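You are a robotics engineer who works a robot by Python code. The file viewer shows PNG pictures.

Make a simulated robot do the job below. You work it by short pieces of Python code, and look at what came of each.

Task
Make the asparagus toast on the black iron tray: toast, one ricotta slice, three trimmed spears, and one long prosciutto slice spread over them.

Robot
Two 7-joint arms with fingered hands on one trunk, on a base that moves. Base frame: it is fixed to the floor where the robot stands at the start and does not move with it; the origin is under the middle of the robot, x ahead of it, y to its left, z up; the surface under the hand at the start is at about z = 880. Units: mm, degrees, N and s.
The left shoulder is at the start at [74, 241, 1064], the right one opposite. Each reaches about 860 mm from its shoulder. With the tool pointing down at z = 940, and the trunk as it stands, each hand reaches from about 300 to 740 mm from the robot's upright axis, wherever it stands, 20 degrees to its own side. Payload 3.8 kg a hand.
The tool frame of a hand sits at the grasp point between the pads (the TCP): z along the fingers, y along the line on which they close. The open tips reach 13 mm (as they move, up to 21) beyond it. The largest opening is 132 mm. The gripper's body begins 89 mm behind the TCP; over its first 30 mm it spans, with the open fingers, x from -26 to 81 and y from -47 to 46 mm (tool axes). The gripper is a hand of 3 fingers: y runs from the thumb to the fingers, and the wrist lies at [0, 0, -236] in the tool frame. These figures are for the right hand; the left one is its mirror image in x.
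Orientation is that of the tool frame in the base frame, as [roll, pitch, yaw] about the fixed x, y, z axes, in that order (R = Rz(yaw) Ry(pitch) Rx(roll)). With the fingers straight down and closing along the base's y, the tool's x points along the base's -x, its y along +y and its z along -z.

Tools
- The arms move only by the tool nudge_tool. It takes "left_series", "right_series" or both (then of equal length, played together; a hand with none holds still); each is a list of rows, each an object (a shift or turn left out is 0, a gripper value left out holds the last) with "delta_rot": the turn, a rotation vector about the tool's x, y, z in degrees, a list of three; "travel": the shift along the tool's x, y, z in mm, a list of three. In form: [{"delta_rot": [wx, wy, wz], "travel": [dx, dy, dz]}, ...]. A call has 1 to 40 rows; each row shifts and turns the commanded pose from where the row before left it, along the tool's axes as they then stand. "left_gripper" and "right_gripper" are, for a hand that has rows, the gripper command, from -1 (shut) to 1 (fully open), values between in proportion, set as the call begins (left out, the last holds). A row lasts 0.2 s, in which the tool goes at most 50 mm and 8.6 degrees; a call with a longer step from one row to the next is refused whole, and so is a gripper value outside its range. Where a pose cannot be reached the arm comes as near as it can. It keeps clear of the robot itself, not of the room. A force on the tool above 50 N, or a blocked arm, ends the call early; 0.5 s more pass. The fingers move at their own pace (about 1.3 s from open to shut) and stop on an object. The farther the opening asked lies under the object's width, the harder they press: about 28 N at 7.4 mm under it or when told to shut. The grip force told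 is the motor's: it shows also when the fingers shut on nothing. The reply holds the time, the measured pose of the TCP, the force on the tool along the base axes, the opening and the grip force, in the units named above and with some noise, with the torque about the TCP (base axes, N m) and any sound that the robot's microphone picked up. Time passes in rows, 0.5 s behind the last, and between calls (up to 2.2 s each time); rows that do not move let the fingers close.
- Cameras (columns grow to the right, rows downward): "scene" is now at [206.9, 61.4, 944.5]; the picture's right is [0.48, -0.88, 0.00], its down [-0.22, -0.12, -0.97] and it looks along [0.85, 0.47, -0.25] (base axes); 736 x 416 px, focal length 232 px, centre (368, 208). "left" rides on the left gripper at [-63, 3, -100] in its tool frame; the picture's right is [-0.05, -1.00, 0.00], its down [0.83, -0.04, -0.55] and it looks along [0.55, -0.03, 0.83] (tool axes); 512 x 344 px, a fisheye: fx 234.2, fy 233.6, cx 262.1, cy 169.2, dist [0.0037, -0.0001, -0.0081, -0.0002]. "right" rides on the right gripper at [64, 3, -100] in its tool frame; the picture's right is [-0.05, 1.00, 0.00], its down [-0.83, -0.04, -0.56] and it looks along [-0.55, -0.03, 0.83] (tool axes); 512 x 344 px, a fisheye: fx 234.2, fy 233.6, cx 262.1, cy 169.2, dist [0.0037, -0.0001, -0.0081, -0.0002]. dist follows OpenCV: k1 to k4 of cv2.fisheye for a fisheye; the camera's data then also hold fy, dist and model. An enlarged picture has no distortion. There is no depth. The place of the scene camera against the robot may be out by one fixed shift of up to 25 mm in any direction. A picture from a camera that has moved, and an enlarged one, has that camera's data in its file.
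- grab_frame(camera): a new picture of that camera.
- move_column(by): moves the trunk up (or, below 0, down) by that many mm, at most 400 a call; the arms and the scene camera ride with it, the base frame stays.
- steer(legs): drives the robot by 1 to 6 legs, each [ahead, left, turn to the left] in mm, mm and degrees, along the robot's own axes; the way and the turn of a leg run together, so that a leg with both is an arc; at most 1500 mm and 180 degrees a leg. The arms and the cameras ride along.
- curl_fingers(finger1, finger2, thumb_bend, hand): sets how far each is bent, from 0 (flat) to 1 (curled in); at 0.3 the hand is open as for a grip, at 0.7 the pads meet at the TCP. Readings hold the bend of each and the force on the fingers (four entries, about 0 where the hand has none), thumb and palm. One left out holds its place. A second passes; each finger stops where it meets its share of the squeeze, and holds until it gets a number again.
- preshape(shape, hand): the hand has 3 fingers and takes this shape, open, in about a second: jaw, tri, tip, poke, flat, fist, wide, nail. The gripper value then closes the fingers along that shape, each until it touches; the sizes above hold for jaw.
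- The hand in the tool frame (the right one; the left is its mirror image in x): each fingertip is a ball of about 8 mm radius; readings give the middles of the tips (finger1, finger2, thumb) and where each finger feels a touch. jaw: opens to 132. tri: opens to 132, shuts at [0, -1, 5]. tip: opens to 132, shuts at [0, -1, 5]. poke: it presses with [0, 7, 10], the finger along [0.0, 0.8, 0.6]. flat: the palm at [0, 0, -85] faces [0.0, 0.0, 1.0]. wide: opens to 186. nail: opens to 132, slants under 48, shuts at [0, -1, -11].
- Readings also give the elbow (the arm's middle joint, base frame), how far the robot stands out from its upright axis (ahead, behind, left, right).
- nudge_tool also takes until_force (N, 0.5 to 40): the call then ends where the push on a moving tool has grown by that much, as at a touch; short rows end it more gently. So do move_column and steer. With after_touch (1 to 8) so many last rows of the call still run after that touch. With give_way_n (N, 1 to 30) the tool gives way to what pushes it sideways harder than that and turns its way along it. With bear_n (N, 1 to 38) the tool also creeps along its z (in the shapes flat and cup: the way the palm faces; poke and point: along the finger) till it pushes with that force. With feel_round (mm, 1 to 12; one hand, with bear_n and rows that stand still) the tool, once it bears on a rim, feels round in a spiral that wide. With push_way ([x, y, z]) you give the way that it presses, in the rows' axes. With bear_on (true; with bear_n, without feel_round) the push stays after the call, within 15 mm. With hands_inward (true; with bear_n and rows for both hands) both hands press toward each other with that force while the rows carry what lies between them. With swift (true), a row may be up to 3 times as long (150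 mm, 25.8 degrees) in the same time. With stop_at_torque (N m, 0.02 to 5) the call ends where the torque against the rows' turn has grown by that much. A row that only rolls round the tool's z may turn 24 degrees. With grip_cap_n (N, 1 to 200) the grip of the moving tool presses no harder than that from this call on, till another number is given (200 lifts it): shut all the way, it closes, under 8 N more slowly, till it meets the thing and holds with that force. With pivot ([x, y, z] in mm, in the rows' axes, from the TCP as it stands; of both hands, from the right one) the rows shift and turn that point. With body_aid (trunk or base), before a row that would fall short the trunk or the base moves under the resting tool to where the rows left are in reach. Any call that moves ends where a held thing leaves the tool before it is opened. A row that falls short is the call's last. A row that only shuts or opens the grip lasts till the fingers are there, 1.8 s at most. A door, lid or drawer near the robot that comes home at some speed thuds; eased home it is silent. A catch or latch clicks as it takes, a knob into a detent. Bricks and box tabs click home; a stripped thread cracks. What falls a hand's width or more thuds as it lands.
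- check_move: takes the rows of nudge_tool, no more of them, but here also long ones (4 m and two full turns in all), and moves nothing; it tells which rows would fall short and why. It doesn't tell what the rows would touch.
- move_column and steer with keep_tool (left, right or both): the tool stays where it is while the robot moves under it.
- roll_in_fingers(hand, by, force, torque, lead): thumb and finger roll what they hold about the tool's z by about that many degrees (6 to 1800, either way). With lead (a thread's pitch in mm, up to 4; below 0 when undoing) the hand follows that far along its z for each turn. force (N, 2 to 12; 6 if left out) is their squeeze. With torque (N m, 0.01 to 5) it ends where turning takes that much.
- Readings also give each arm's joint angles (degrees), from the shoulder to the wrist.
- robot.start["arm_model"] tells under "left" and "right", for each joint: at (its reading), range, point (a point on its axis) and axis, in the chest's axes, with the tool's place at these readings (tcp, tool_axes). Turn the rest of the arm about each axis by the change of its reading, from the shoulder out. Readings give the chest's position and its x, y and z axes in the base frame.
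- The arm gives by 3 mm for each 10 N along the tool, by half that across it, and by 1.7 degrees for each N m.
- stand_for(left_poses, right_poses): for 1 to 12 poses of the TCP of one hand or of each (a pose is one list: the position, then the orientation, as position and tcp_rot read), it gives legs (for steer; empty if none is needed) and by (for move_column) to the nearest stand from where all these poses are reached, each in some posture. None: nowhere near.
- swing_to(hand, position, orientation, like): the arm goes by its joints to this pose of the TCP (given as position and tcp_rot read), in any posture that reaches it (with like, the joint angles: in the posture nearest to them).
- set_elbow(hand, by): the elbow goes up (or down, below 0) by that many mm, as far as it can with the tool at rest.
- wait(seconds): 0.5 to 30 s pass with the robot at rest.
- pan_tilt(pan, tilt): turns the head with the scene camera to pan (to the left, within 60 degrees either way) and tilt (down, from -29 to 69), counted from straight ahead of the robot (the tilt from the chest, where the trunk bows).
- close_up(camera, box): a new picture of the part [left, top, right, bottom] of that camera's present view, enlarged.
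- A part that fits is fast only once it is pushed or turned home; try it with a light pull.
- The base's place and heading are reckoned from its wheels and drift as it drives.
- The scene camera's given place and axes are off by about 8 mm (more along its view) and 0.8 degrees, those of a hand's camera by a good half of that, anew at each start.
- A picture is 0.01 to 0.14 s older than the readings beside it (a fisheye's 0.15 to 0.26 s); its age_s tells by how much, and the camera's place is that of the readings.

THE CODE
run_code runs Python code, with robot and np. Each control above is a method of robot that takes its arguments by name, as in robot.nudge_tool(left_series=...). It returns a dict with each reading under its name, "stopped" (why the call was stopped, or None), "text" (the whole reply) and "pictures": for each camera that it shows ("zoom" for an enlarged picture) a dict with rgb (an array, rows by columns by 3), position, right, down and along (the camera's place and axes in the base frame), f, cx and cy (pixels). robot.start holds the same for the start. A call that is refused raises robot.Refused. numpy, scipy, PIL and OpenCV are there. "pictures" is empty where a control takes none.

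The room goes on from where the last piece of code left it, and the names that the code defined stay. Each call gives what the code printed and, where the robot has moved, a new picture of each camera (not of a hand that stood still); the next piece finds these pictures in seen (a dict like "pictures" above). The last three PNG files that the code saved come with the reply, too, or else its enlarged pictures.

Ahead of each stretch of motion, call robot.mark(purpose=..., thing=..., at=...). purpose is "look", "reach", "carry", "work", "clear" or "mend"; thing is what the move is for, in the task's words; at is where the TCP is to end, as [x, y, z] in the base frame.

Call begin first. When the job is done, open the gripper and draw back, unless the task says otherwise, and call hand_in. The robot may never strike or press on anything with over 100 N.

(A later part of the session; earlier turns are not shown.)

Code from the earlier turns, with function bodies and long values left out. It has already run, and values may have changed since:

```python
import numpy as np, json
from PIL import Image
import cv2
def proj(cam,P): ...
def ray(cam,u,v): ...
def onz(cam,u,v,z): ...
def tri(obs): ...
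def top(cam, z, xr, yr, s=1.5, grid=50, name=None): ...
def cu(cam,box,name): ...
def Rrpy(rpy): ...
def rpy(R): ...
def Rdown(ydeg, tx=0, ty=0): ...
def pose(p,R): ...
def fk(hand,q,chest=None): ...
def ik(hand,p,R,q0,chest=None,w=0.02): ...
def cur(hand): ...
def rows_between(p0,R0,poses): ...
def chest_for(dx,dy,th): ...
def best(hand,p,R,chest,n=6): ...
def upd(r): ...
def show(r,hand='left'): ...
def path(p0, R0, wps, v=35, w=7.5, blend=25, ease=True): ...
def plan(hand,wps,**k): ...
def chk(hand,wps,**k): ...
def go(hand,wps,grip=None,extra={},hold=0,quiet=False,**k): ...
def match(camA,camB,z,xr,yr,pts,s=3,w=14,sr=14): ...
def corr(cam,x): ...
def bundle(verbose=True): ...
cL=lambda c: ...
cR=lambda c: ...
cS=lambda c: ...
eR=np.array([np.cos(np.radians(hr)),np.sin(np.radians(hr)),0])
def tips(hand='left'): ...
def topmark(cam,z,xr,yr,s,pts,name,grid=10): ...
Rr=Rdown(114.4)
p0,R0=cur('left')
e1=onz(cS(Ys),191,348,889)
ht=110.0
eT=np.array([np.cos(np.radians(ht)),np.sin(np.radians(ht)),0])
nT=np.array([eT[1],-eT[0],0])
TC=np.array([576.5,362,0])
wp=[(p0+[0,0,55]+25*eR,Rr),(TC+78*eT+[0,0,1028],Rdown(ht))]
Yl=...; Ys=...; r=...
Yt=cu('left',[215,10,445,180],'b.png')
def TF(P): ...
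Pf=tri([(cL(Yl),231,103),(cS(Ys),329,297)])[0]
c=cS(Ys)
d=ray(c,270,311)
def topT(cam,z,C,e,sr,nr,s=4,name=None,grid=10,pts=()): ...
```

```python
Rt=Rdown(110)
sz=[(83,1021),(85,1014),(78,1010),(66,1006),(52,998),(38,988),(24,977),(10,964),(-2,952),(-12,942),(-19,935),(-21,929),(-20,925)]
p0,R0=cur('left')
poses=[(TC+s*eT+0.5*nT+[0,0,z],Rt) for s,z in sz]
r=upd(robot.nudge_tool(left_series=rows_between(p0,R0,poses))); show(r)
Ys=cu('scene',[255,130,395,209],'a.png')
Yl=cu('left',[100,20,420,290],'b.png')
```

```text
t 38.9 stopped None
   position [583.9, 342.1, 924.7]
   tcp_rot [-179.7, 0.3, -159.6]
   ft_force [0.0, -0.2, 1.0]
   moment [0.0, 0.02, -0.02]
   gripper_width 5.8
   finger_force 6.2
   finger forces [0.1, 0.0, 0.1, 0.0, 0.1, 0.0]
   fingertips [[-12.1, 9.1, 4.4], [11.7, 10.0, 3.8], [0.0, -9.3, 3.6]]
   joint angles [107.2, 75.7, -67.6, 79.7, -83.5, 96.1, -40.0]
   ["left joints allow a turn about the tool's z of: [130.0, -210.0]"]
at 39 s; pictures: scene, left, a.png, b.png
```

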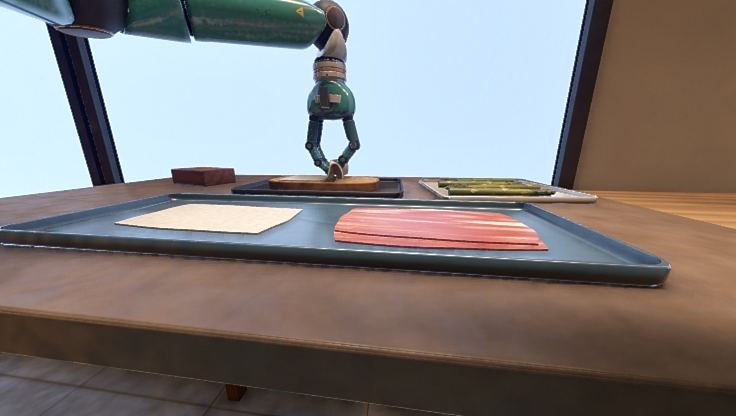

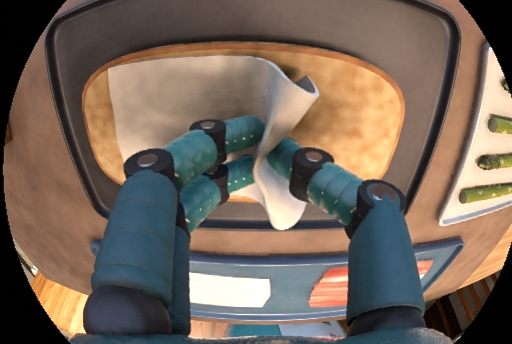

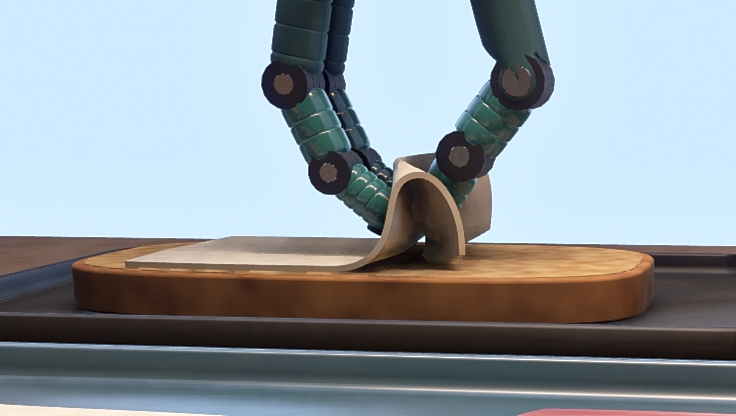

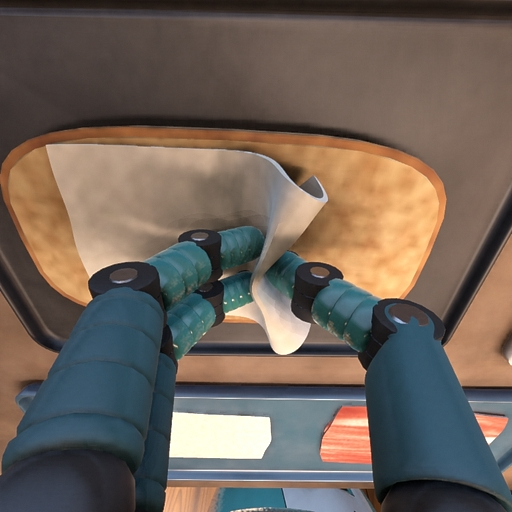

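```python
print(TF(onz(cL(Yl),46,145,903)),TF(onz(cL(Yl),240,151,903)))
robot.mark(purpose='clear',thing='ricotta slice',at=[588,331,935])
p0,R0=cur('left')
poses=[(p0-3*eT+[0,0,0.5],R0),(p0-7*eT+[0,0,2],R0),(p0-10*eT+[0,0,5],R0),(p0-12*eT+[0,0,9],R0)]
r=upd(robot.nudge_tool(left_series=rows_between(p0,R0,poses),left_gripper=64/66-1,grip_cap_n=10)); show(r)
Ys=cu('scene',[255,130,395,209],'a.png')
Yl=cu('left',[100,20,420,290],'b.png')
```

```text
[ 74.4  46.2 903. ] [ -6.1  47.9 903. ]
t 40.2 stopped None
   position [588.6, 332.3, 933.3]
   tcp_rot [-179.7, 0.3, -159.6]
   ft_force [-0.8, -1.0, 0.1]
   moment [0.01, -0.01, 0.0]
   gripper_width 63.6
   finger_force 0.1
   finger forces [0.1, 0.0, 0.1, 0.0, 0.0, 0.0]
   fingertips [[-12.3, 40.5, 5.3], [12.1, 40.5, 4.6], [0.2, -41.3, 4.2]]
   joint angles [108.6, 74.1, -67.4, 78.7, -83.6, 97.4, -39.2]
   ["left joints allow a turn about the tool's z of: [130.0, -210.0]"]
at 41 s; pictures: scene, left, a.png, b.png
```

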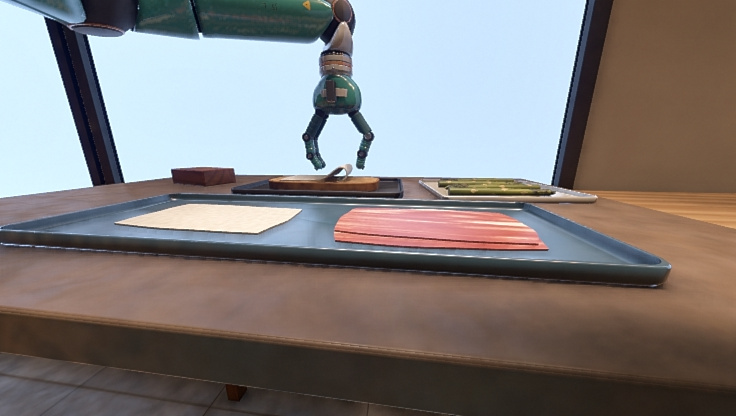

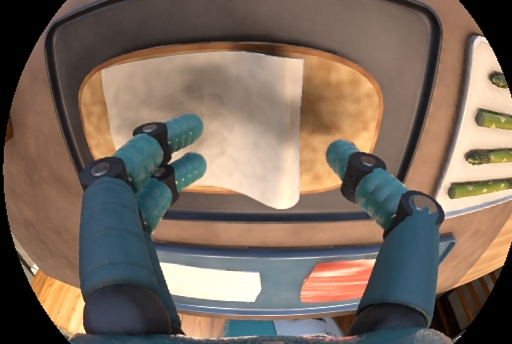

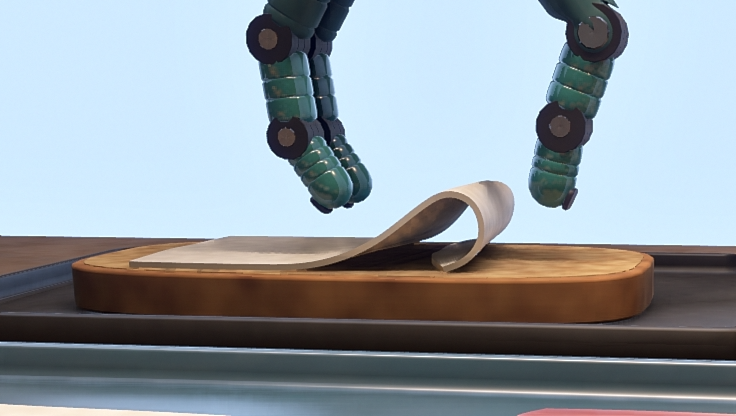

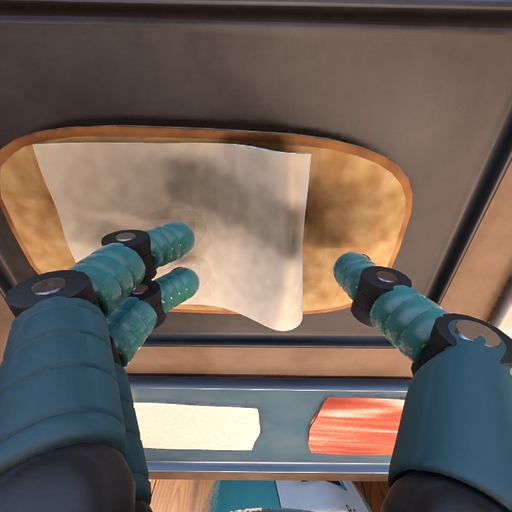

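```python
Ys2=cu('scene',[290,140,390,196],'a.png')
c=cS(Ys2)
def onplane(c,u,v,C,n,off):
    d=ray(c,u,v); t=(off-(c['position']-np.array([C[0],C[1],0]))@n)/(d@n); return c['position']+t*d
c=cS(Ys)
for uv in [(130,263),(300,265),(370,247),(420,208),(450,192),(475,210),(478,240),(465,262),(445,270),(433,262)]:
    print(uv,TF(onplane(c,*uv,TC,nT,-40)))
Yl2=cu('left',[200,30,400,230],'b.png')
topT(cL(Yl),903,TC,eT,(-130,130),(-80,80),name='c.png',pts=tips())
print([TF(t) for t in tips()])
```

```text
(130, 263) [ 73.5 -40.  903.1]
(300, 265) [  9.7 -40.  903.6]
(370, 247) [-16.1 -40.  910.4]
(420, 208) [-34.4 -40.  923.9]
(450, 192) [-45.1 -40.  929.4]
(475, 210) [-53.6 -40.  923.5]
(478, 240) [-54.4 -40.  913.4]
(465, 262) [-49.7 -40.  905.9]
(445, 270) [-42.5 -40.  903. ]
(433, 262) [-38.4 -40.  905.6]
[array([  8.5,  13.3, 927.9]), array([  8.3, -11.1, 928.4]), array([-73.4,   1.3, 929.3])]
at 41 s; pictures: a.png, b.png, c.png
```

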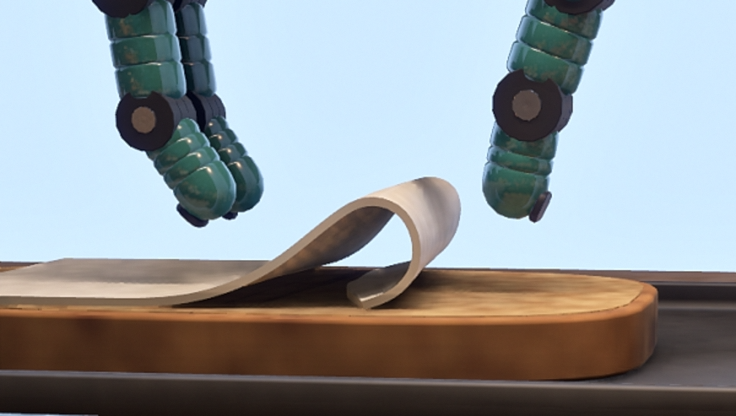

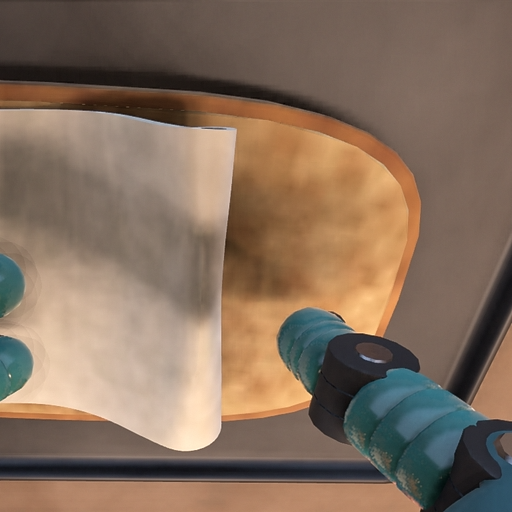

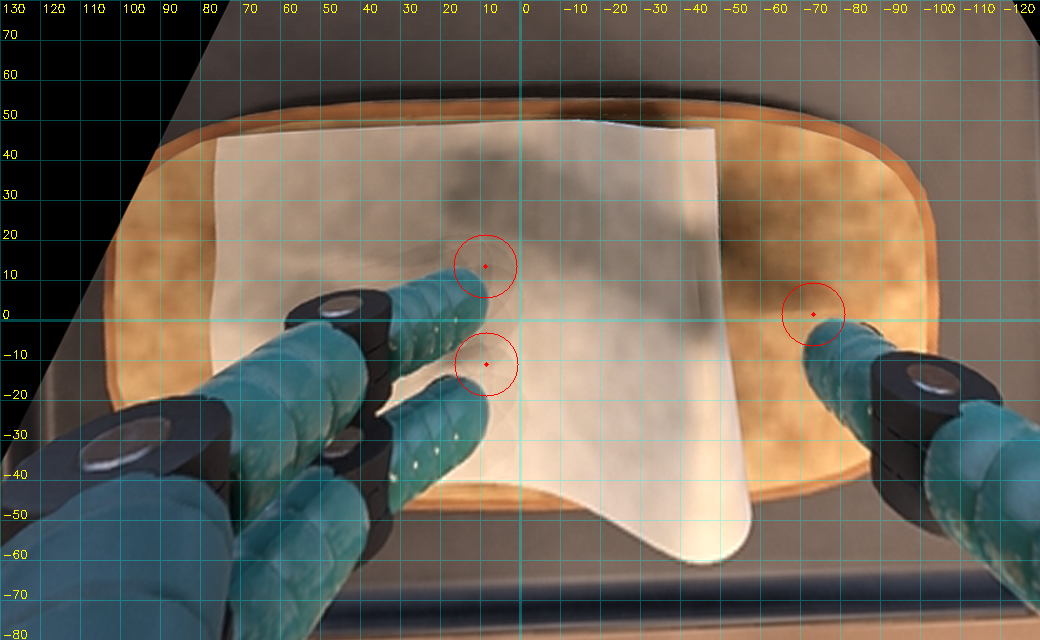

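```python
from scipy.optimize import minimize
def arch(Lg,span,L=161,n=46,x0=None):
    ds=L/n
    def xy(th): return np.r_[0,np.cumsum(np.cos(th))*ds],np.r_[0,np.cumsum(np.sin(th))*ds]
    def E(th):
        x,y=xy(th); return 0.5*Lg**3*np.sum(np.diff(np.r_[0,th])**2)/ds+np.sum(y[1:]+y[:-1])*ds/2
    if x0 is None:
        s=(np.arange(n)+.5)*ds; x0=np.interp(s,[0,65,95,115,140,161],[0,0,0.7,0.5,-1.7,-2.7])
    cons=[dict(type='eq',fun=lambda th:np.array([xy(th)[0][-1]-span,xy(th)[1][-1]])),dict(type='ineq',fun=lambda th:xy(th)[1][1:-1])]
    r=minimize(lambda t:E(t)/1000,x0,constraints=cons,method='SLSQP',options=dict(maxiter=400,ftol=1e-9))
    th=r.x; x,y=xy(th)
    # end force from moment balance on last segments
    k=np.arange(n-8,n); M=Lg**3*(th[k]-th[k-1])/ds
    A=np.stack([-(y[-1]-y[k]),(x[-1]-x[k])],1); g=np.array([-np.sum(((x[j:-1]+x[j+1:])/2-x[j])*ds) for j in k])
    F=np.linalg.lstsq(A,M-g,rcond=None)[0]
    return th,x,y,F
for Lg in (17,20,24):
    th=None; print('Lg',Lg)
    for span in (115,120,125,130,135,140,145,150):
        th,x,y,F=arch(Lg,span,x0=th)
        print('  span',span,'h',y.max().round(1),'xmax',x.max().round(1),'endang',np.degrees(th[-1]).round(),'liftoff',x[np.argmax(y>0.5)].round(),'H,V',F.round(1),'ratio',(-F[0]/F[1]).round(2))
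```

```text
Lg 17
  span 115 h 15.3 xmax 132.3 endang -180.0 liftoff 91.0 H,V [-9.1 43.9] ratio 0.21
  span 120 h 15.4 xmax 134.7 endang -180.0 liftoff 91.0 H,V [-1.2 54.6] ratio 0.02
  span 125 h 16.9 xmax 136.5 endang -168.0 liftoff 94.0 H,V [-6.1 61.2] ratio 0.1
  span 130 h 19.5 xmax 137.0 endang -139.0 liftoff 94.0 H,V [-19.8  53.6] ratio 0.37
  span 135 h 19.6 xmax 138.5 endang -118.0 liftoff 98.0 H,V [-28.   47.5] ratio 0.59
  span 140 h 18.7 xmax 141.1 endang -102.0 liftoff 101.0 H,V [-34.4  42.5] ratio 0.81
  span 145 h 16.7 xmax 145.0 endang -86.0 liftoff 105.0 H,V [-40.5  38.2] ratio 1.06
  span 150 h 14.1 xmax 150.0 endang -71.0 liftoff 108.0 H,V [-47.7  34.1] ratio 1.4
Lg 20
  span 115 h 18.0 xmax 131.3 endang -180.0 liftoff 80.0 H,V [-2.5 68.6] ratio 0.04
  span 120 h 21.0 xmax 132.2 endang -160.0 liftoff 80.0 H,V [-12.1  69.8] ratio 0.17
  span 125 h 23.1 xmax 132.7 endang -137.0 liftoff 84.0 H,V [-24.3  62.4] ratio 0.39
  span 130 h 23.2 xmax 134.3 endang -120.0 liftoff 87.0 H,V [-32.3  56.4] ratio 0.57
  span 135 h 22.3 xmax 136.7 endang -105.0 liftoff 91.0 H,V [-38.8  51.3] ratio 0.76
  span 140 h 20.7 xmax 140.1 endang -92.0 liftoff 91.0 H,V [-44.8  46.8] ratio 0.96
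  span 145 h 18.4 xmax 145.0 endang -79.0 liftoff 94.0 H,V [-51.4  42.7] ratio 1.2
  span 150 h 15.4 xmax 150.0 endang -65.0 liftoff 101.0 H,V [-59.8  38.6] ratio 1.55
Lg 24
  span 115 h 26.9 xmax 126.6 endang -147.0 liftoff 66.0 H,V [-23.3  78.8] ratio 0.3
  span 120 h 27.9 xmax 127.7 endang -130.0 liftoff 66.0 H,V [-33.1  72.1] ratio 0.46
  span 125 h 27.7 xmax 129.5 endang -117.0 liftoff 70.0 H,V [-40.4  66.4] ratio 0.61
  span 130 h 26.8 xmax 132.0 endang -105.0 liftoff 73.0 H,V [-46.8  61.4] ratio 0.76
  span 135 h 25.1 xmax 135.3 endang -94.0 liftoff 77.0 H,V [-52.8  56.9] ratio 0.93
  span 140 h 23.0 xmax 140.0 endang -83.0 liftoff 80.0 H,V [-59.2  52.8] ratio 1.12
  span 145 h 20.3 xmax 145.0 endang -72.0 liftoff 84.0 H,V [-66.7  48.7] ratio 1.37
  span 150 h 16.8 xmax 150.0 endang -60.0 liftoff 91.0 H,V [-76.8  44.3] ratio 1.73
at 41 s; pictures: none, as the robot has not moved
```

```python
robot.mark(purpose='mend',thing='ricotta slice',at=[float(a) for a in (TC-16*eT+4*nT+[0,0,916])])
Rm=Rdown(110,tx=1.2)
p0,R0=cur('left')
tg=TC-37.5*eT+4*nT+[0,0,919.5]
r=go('left',[(tg,Rm)],v=5,grip=100/66-1)
print([TF(t) for t in tips()])
d=Rm.T@eT
rows=[{'travel':[0,0,0]}]*4+[{'travel':[float(a) for a in d*k]} for k in (2,3,4,4,4,3,2)]
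r=upd(robot.nudge_tool(left_series=rows,bear_n=2.0)); show(r)
print([TF(t) for t in tips()])
Ys=cu('scene',[255,130,395,209],'a.png')
Yl=cu('left',[100,20,420,290],'b.png')
topT(cL(Yl),903,TC,eT,(-130,130),(-80,80),name='c.png',pts=tips());
```

```text
t 41.8 stopped None
   position [594.1, 327.7, 918.9]
   tcp_rot [-179.1, -0.3, -160.0]
   ft_force [0.1, 0.0, 0.2]
   moment [0.01, 0.03, -0.02]
   gripper_width 98.8
   finger_force 0.1
   finger forces [0.1, 0.0, 0.1, 0.1, 0.0, 0.1]
   fingertips [[-11.9, 57.8, 6.0], [12.0, 57.8, 5.6], [1.0, -58.9, 4.2]]
   joint angles [107.3, 72.9, -67.6, 77.6, -83.7, 95.9, -39.8]
   ["left joints allow a turn about the tool's z of: [130.0, -210.0]"]
[array([ 19.4,  16.7, 911.9]), array([ 19.5,  -7.2, 912.5]), array([-97.2,   3.8, 915.6])]
t 44.4 stopped None
   position [587.2, 346.8, 916.4]
   tcp_rot [-179.2, -0.2, -160.0]
   ft_force [0.2, -0.3, 0.8]
   moment [0.06, 0.03, -0.03]
   gripper_width 99.6
   finger_force 0.1
   finger forces [0.0, 0.0, 0.1, 0.1, 0.0, 0.0]
   fingertips [[-11.6, 59.1, 4.5], [12.1, 57.4, 4.6], [1.0, -58.9, 4.2]]
   joint angles [106.0, 75.7, -67.2, 78.8, -83.5, 95.5, -41.6]
   ["left joints allow a turn about the tool's z of: [130.0, -210.0]"]
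[array([ 41.1,  16.4, 911. ]), array([ 39.4,  -7.3, 911. ]), array([-76.9,   3.8, 913. ])]
at 44 s; pictures: scene, left, a.png, b.png, c.png
```

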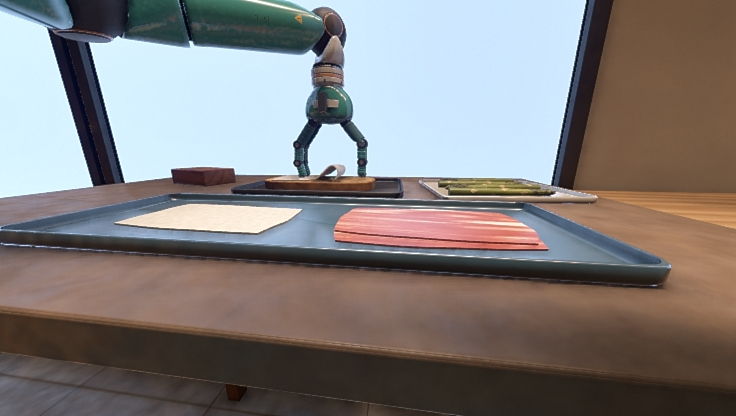

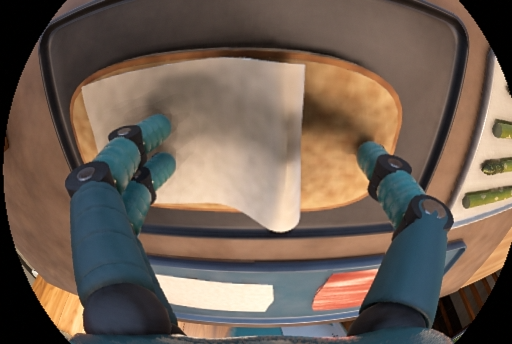

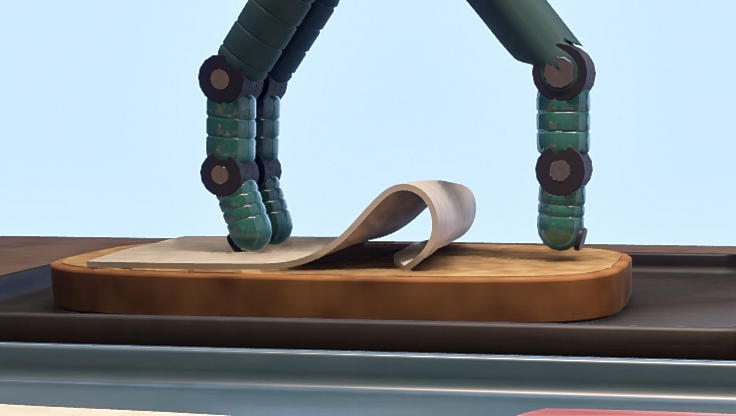

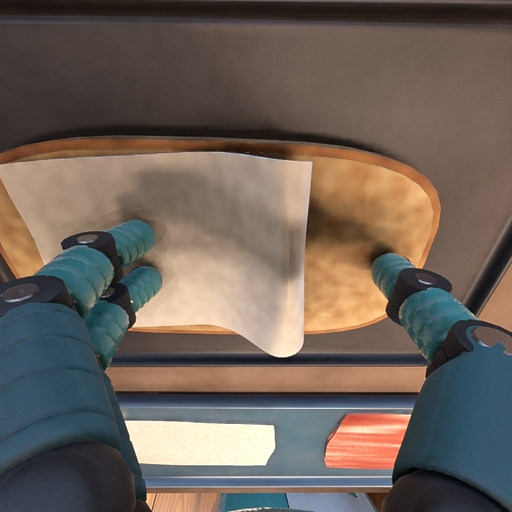

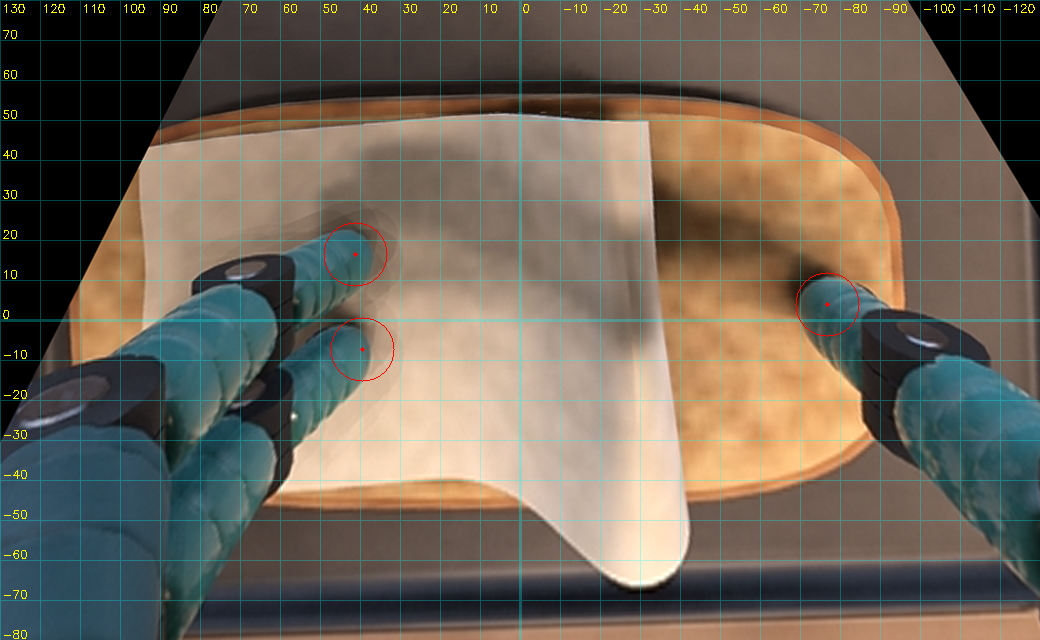

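```python
p0,R0=cur('left')
Rm=Rdown(110,tx=-0.9)
pf=p0+R0@np.array([0,58,4.6]); p1=pf-Rm@np.array([0,58,4.6])
rows=rows_between(p0,R0,path(p0,R0,[(p1,Rm)],w=1.0,ease=False))+[{'travel':[0,0,0]}]*3
r=upd(robot.nudge_tool(left_series=rows,bear_n=3.5)); show(r); print([TF(t) for t in tips()])
r=upd(robot.nudge_tool(left_series=[{'travel':[0,-1.5,0]}]*2+[{'travel':[0,0,0]}]*1,bear_n=3.5,left_gripper=122/66-1)); show(r); print([TF(t) for t in tips()])
Ys=cu('scene',[255,130,395,209],'a.png')
Yl=cu('left',[60,20,440,290],'b.png')
topT(cL(Yl),903,TC,eT,(-130,130),(-80,80),name='c.png',pts=tips());
```

```text
t 45.6 stopped None
   position [585.6, 347.8, 914.6]
   tcp_rot [179.3, 0.1, -160.0]
   ft_force [-0.2, 0.3, 3.5]
   moment [0.11, 0.05, -0.02]
   gripper_width 99.4
   finger_force 0.2
   finger forces [0.1, 0.0, 0.0, 0.0, 0.9, 0.1]
   fingertips [[-11.6, 59.1, 4.5], [12.1, 57.4, 4.6], [1.0, -58.9, 4.2]]
   joint angles [106.3, 75.2, -67.7, 79.2, -84.7, 96.0, -40.8]
   ["left joints allow a turn about the tool's z of: [130.0, -210.0]"]
[array([ 42.7,  15.3, 910.8]), array([ 41. ,  -8.4, 910.7]), array([-75.3,   2.7, 909.7])]
t 46.7 stopped None
   position [587.5, 345.6, 913.4]
   tcp_rot [179.2, 0.2, -159.9]
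   ft_force [-0.9, -0.1, 2.5]
   moment [0.07, 0.05, 0.02]
   gripper_width 125.3
   finger_force 0.1
   finger forces [0.1, 0.1, 0.0, 0.0, 0.2, 0.0]
   fingertips [[-11.7, 72.0, 4.3], [11.9, 74.3, 3.8], [-1.3, -70.9, 3.9]]
   joint angles [106.4, 74.7, -67.8, 78.9, -84.8, 96.1, -40.6]
   ["left joints allow a turn about the tool's z of: [130.0, -210.0]"]
[array([ 52.9,  16.3, 910.1]), array([ 55.2,  -7.3, 910.6]), array([-90. ,   6.2, 908.5])]
at 47 s; pictures: scene, left, a.png, b.png, c.png
```

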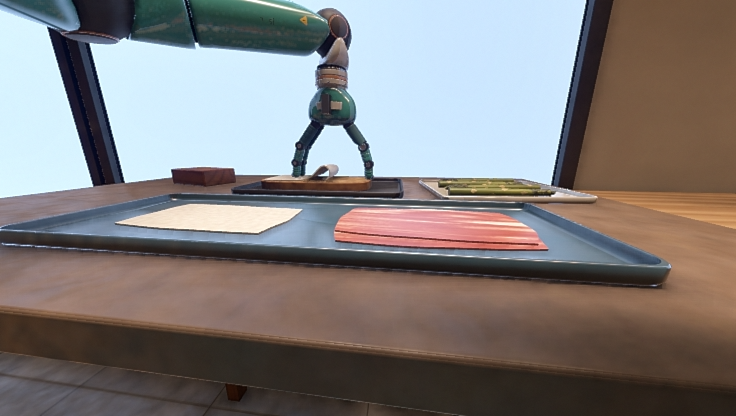

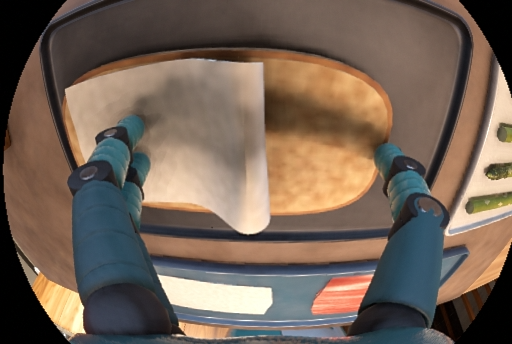

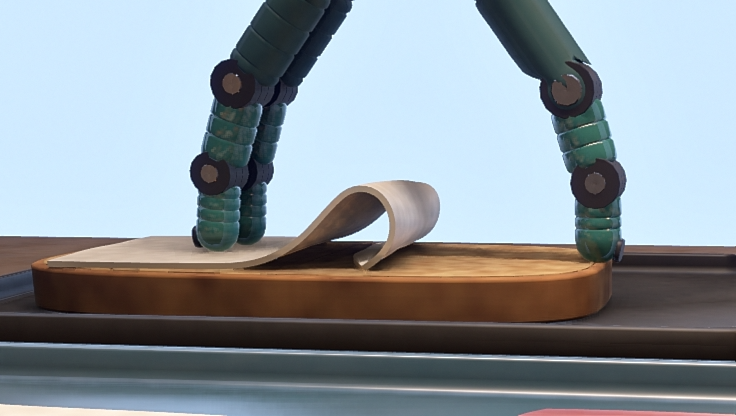

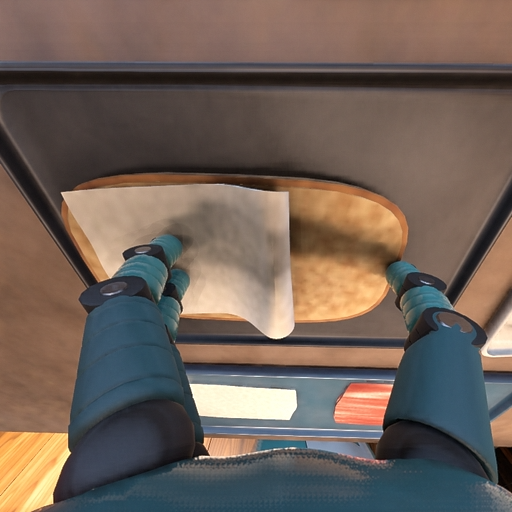

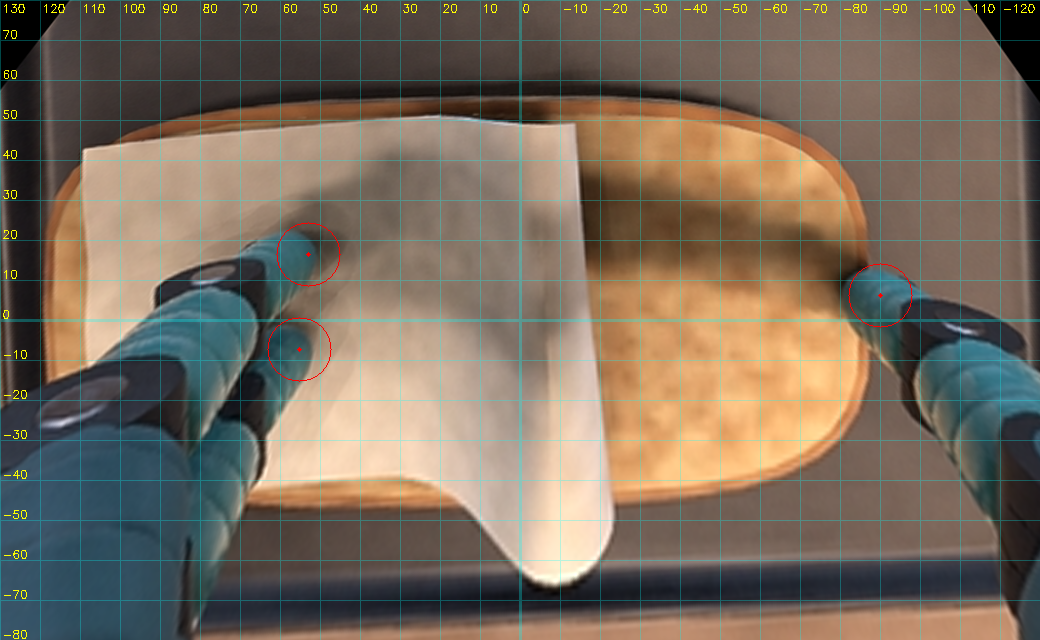

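```python
Ys2=cu('scene',[275,140,375,196],'a.png')
c=cS(Ys)
for uv in [(47,263),(245,265),(290,247),(320,218),(345,195),(365,187),(385,200),(393,230),(383,255),(362,268)]:
    print(uv,TF(onplane(c,*uv,TC,nT,-37)))
print('far',[TF(onplane(c,*uv,TC,nT,53)) for uv in [(405,180),(440,205)]])
print(TF(cL(Yl)['position']))
Yl2=cu('left',[170,30,330,250],'b.png')
```

```text
(47, 263) [108.2 -37.  902.2]
(245, 265) [ 31.7 -37.  903. ]
(290, 247) [ 14.5 -37.  909.7]
(320, 218) [  2.9 -37.  919.9]
(345, 195) [ -6.6 -37.  927.9]
(365, 187) [-13.9 -37.  930.7]
(385, 200) [-20.9 -37.  926.4]
(393, 230) [-23.3 -37.  916.2]
(383, 255) [-19.3 -37.  907.5]
(362, 268) [-11.5 -37.  902.8]
far [array([5.000e-01, 5.300e+01, 9.277e+02]), array([-14.3,  53. , 917.6])]
[ -14.5   63.2 1013.8]
at 47 s; pictures: a.png, b.png
```

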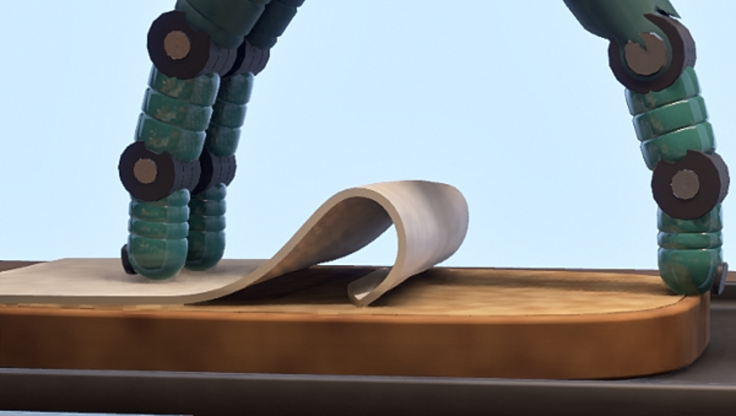

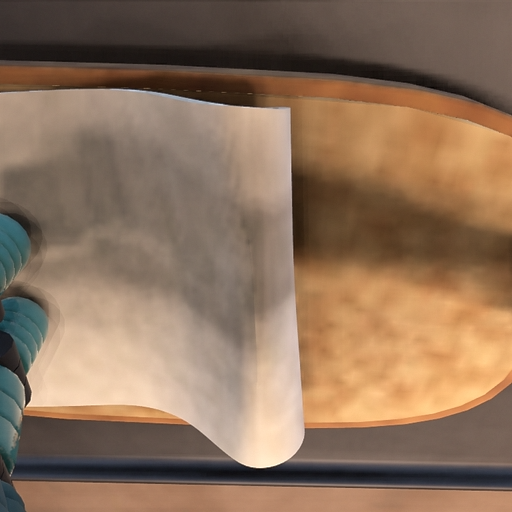

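```python
G=TC+4.5*eT+7.5*nT
robot.mark(purpose='mend',thing='ricotta slice',at=[float(a) for a in G+[0,0,920]])
p0,R0=cur('left'); Rg=Rdown(205.5)
wp=[(p0+[0,0,36],Rdown(116)),(G+[0,0,952],Rdown(195)),(G+[0,0,944],Rg),(G+[0,0,921],Rg)]
r=chk('left',wp,v=18,w=8,blend=8)
if 'every row' in r['text']:
    r=go('left',wp,v=18,w=8,blend=8,grip=112/66-1)
    print([TF(t) for t in tips()])
    Ys=cu('scene',[255,130,395,209],'a.png')
    Yl=cu('left',[110,20,410,290],'b.png')
```

```text
16 every row is in reach
left fingertips at the last pose, as now bent (base frame): [[511.0, 348.0, 917.0], [520.0, 326.0, 917.0], [646.0, 398.0, 917.0]]
t 50.4 stopped None
   position [581.6, 368.9, 920.8]
   tcp_rot [-180.0, -0.2, -64.6]
   ft_force [0.0, 0.2, -0.8]
   moment [-0.01, 0.03, 0.02]
   gripper_width 112.1
   finger_force 0.0
   finger forces [0.0, 0.1, 0.1, 0.0, 0.1, 0.0]
   fingertips [[-12.6, 63.5, 6.4], [12.4, 63.7, 5.0], [0.0, -65.7, 4.0]]
   joint angles [105.6, 77.7, -67.8, 78.5, -83.3, 95.5, 51.5]
   ["left joints allow a turn about the tool's z of: [220.0, -120.0]"]
[array([ 11.3, -57.2, 914.4]), array([-13.6, -55.1, 915.8]), array([ 10.9,  72.6, 916.8])]
at 50 s; pictures: scene, left, a.png, b.png
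```

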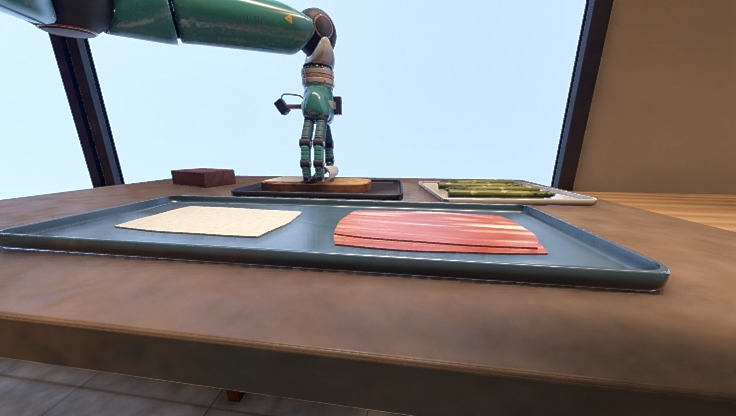

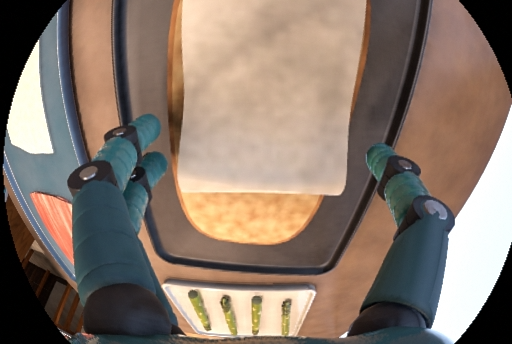

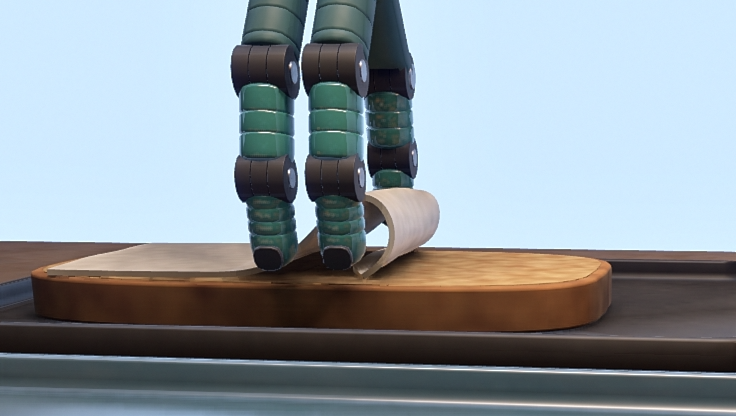

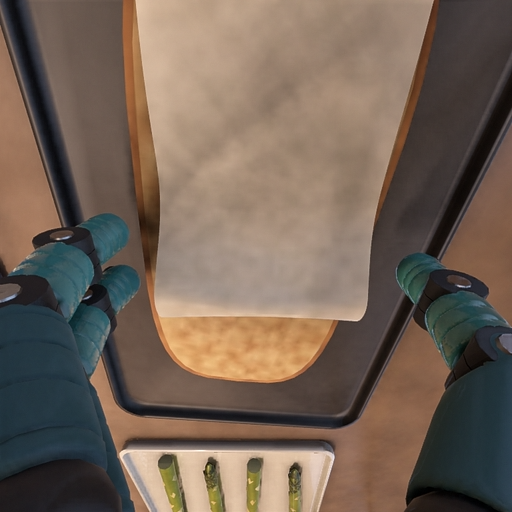

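```python
r=upd(robot.nudge_tool(left_series=[{'travel':[0,0,0]}]*3,left_gripper=77/66-1,grip_cap_n=3)); show(r)
print([TF(t) for t in tips()])
Ys=cu('scene',[265,135,385,203],'a.png')
Yl=cu('left',[140,50,380,270],'b.png')
```

```text
t 52.1 stopped None
   position [581.6, 368.9, 920.8]
   tcp_rot [-179.8, -0.2, -64.6]
   ft_force [0.5, 1.0, 0.8]
   moment [0.02, 0.01, 0.0]
   gripper_width 71.0
   finger_force 1.5
   finger forces [0.0, 0.0, 0.1, 0.0, 0.0, 0.0]
   fingertips [[-12.3, 41.5, 5.1], [11.5, 39.4, 4.8], [-0.3, -49.0, 3.8]]
   joint angles [105.6, 77.7, -67.8, 78.6, -83.3, 95.5, 51.4]
   ["left joints allow a turn about the tool's z of: [220.0, -120.0]"]
[array([ 13.1, -35.3, 915.5]), array([-10.4, -31. , 915.9]), array([  9.6,  55.9, 917.2])]
at 52 s; pictures: scene, left, a.png, b.png
```

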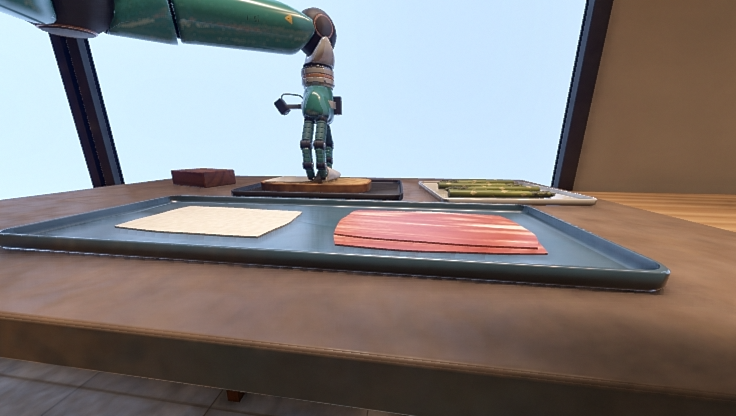

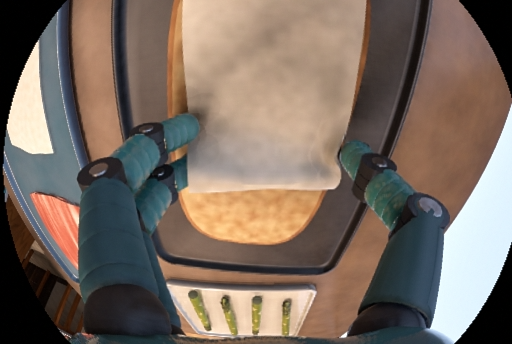

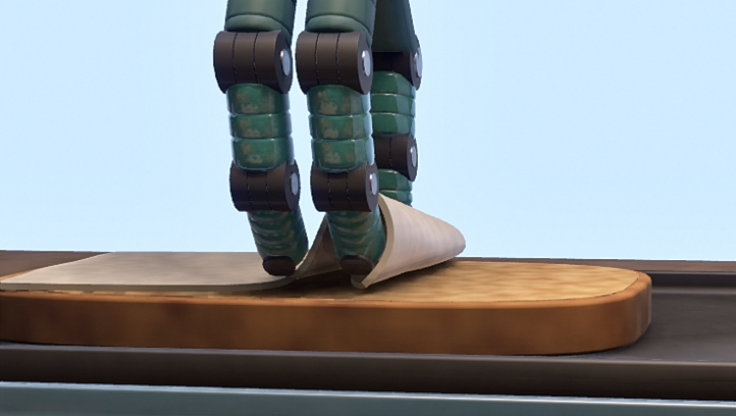

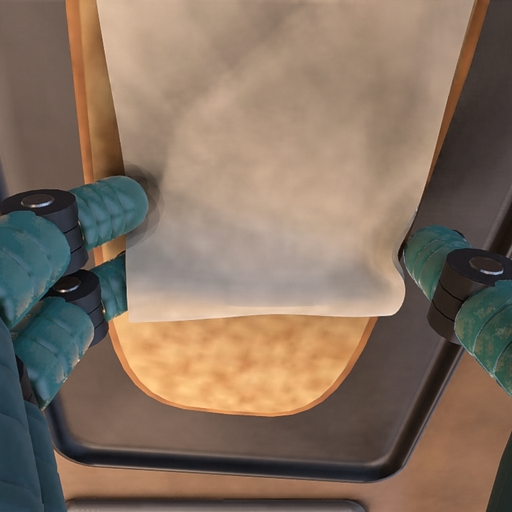

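```python
p0,R0=cur('left')
poses=[(p0-s*eT+[0,0,z],R0) for s,z in [(0.5,3),(2,7),(4,11),(7,15),(10,18),(13,20)]]
r=upd(robot.nudge_tool(left_series=rows_between(p0,R0,poses))); show(r)
print([TF(t) for t in tips()])
Ys=cu('scene',[265,135,385,203],'a.png')
Yl=cu('left',[140,50,380,270],'b.png')
```

```text
t 53.6 stopped stopped in row 5 (left hand): the held thing left the tool; the commanded pose is now the measured one
   position [584.3, 363.0, 934.2]
   tcp_rot [-179.8, -0.2, -64.6]
   ft_force [0.0, -0.2, -0.3]
   moment [0.02, 0.0, 0.02]
   gripper_width 76.5
   finger_force 0.1
   finger forces [0.0, 0.0, 0.0, 0.0, 0.0, 0.0]
   fingertips [[-11.4, 45.6, 4.6], [12.2, 45.0, 4.7], [-0.3, -46.7, 3.6]]
   joint angles [107.2, 76.7, -67.4, 77.4, -83.3, 97.3, 51.6]
   ["left joints allow a turn about the tool's z of: [220.0, -120.0]", 'stopped in row 5 (left hand): the held thing left the tool; the commanded pose is now the measured one']
[array([  5.3, -38.8, 929.4]), array([-18.1, -36. , 929.4]), array([  3. ,  54.1, 930.8])]
at 54 s; pictures: scene, left, a.png, b.png
```

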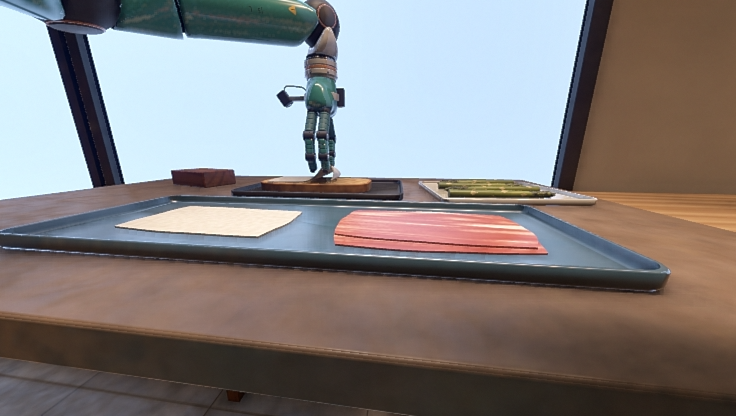

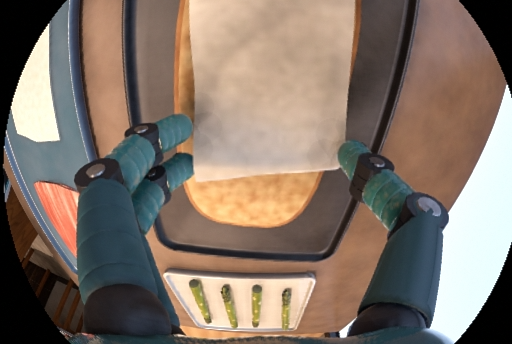

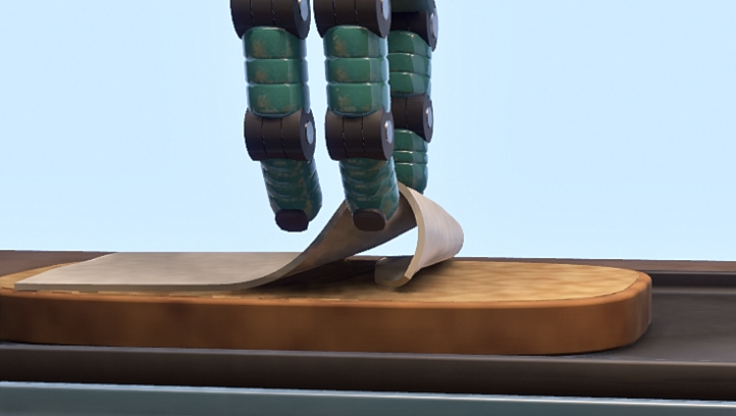

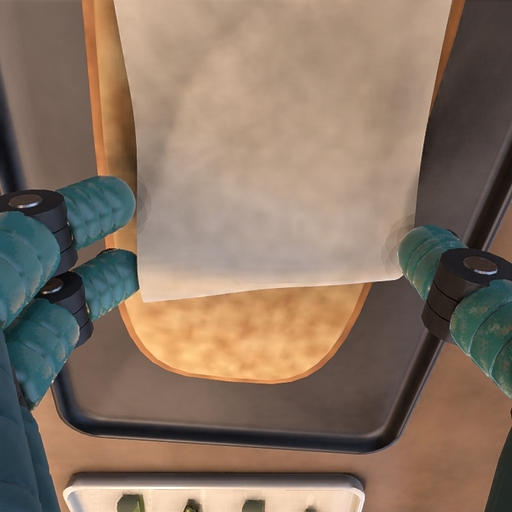

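```python
f2=np.array([12.2,45.0,4.7])
def bytip(s,n,z,R,f=f2): return (TC+s*eT+n*nT+[0,0,z]-R@f,R)
def Rtilt(h,a): return Rdown(h,tx=a)
print(Rtilt(205.5,38)[:,2]@nT)
seq=[(-17.5,-36,927.5,3),(-16.5,-36,925,9),(-15.5,-35.5,922,16),(-14.5,-35,919.5,23),(-14,-34,918,30),(-13.5,-31,917.5,36),(-13,-26,917.5,40),(-12.5,-21,918,41),(-12,-16,919,41),(-12,-13,920.5,41)]
p0,R0=cur('left')
poses=[bytip(s,n,z,Rtilt(205.5,a)) for s,n,z,a in seq]
rows=rows_between(p0,R0,poses)
r=robot.check_move(left_series=rows); print(r['text'])
if 'every row' in r['text'] and Rtilt(205.5,38)[:,2]@nT>0:
    r=upd(robot.nudge_tool(left_series=rows)); show(r)
    print([TF(t) for t in tips()])
    Ys=cu('scene',[265,135,385,203],'a.png')
    Yl=cu('left',[110,50,380,290],'b.png')
```

```text
0.612827092020289
every row is in reach
left fingertips at the last pose, as now bent (base frame): [[557.0, 368.0, 920.0], [568.0, 346.0, 920.0], [626.0, 387.0, 981.0]]
t 55.9 stopped None
   position [591.9, 369.6, 953.6]
   tcp_rot [-139.3, 0.0, -64.5]
   ft_force [1.0, 0.3, 0.0]
   moment [0.02, -0.01, -0.03]
   gripper_width 76.9
   finger_force 0.0
   finger forces [0.0, 0.1, 0.0, 0.1, 0.0, 0.0]
   fingertips [[-12.6, 47.8, 4.2], [12.2, 45.0, 4.7], [-0.3, -46.7, 3.6]]
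   joint angles [100.9, 91.1, -66.9, 116.8, -119.6, 79.3, 80.4]
   ["left joints allow a turn about the tool's z of: [250.0, -90.0]"]
[array([ 11.2, -17.5, 919.2]), array([-13.2, -12.7, 920.7]), array([  5.8,  54.6, 981.3])]
at 56 s; pictures: scene, left, a.png, b.png
```

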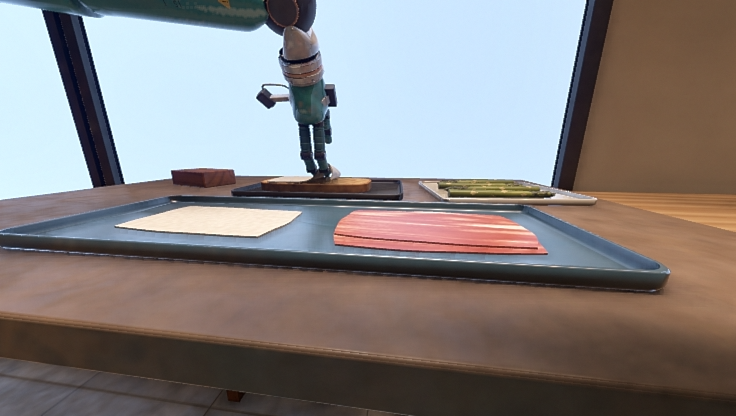

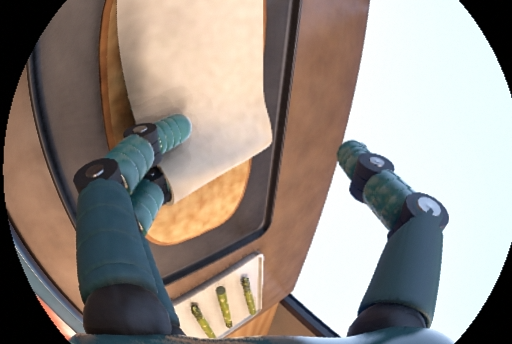

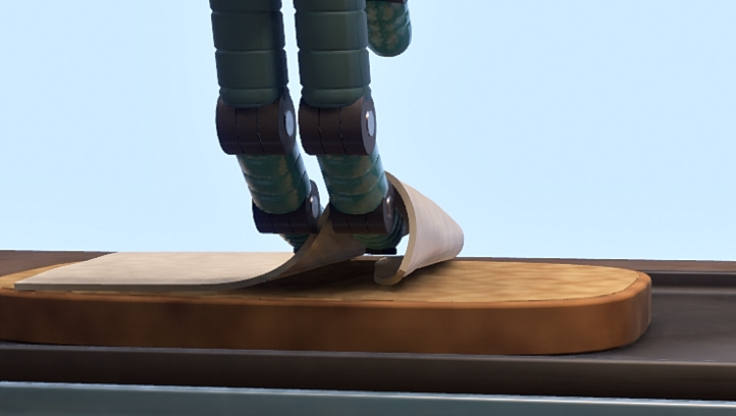

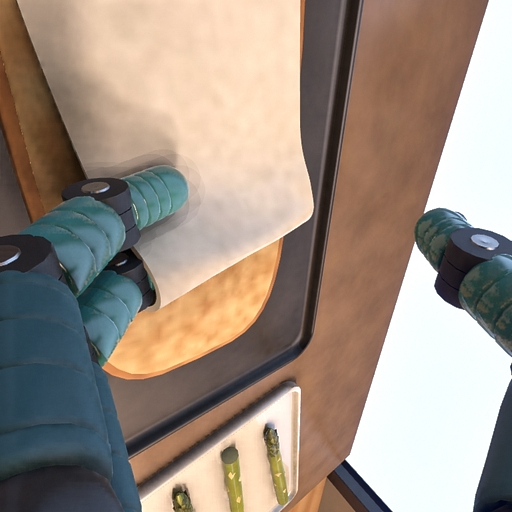

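```python
seq=[(-13,-11,924,41),(-14.5,-9,928.5,41),(-16.5,-8,933,41),(-19,-7,937,41),(-22,-7,940,41),(-25,-7,942,41)]
p0,R0=cur('left')
poses=[bytip(s,n,z,Rtilt(205.5,a)) for s,n,z,a in seq]
r=upd(robot.nudge_tool(left_series=rows_between(p0,R0,poses))); show(r)
print([TF(t) for t in tips()])
Ys=cu('scene',[265,135,385,203],'a.png')
Yl=cu('left',[80,30,350,270],'b.png')
```

```text
t 57.5 stopped None
   position [601.2, 360.7, 975.9]
   tcp_rot [-138.8, 0.0, -64.5]
   ft_force [0.1, -0.3, -0.1]
   moment [0.05, 0.04, -0.01]
   gripper_width 77.0
   finger_force 0.0
   finger forces [0.0, 0.1, 0.1, 0.0, 0.0, 0.0]
   fingertips [[-12.6, 47.8, 4.2], [11.5, 47.2, 5.0], [-0.3, -46.7, 3.6]]
   joint angles [103.4, 88.9, -65.4, 114.6, -118.4, 82.5, 78.9]
   ["left joints allow a turn about the tool's z of: [250.0, -90.0]"]
[array([-3.000e-01, -1.150e+01,  9.413e+02]), array([-24.2,  -8.2, 941. ]), array([  -5.8,   60.1, 1004. ])]
at 58 s; pictures: scene, left, a.png, b.png
```

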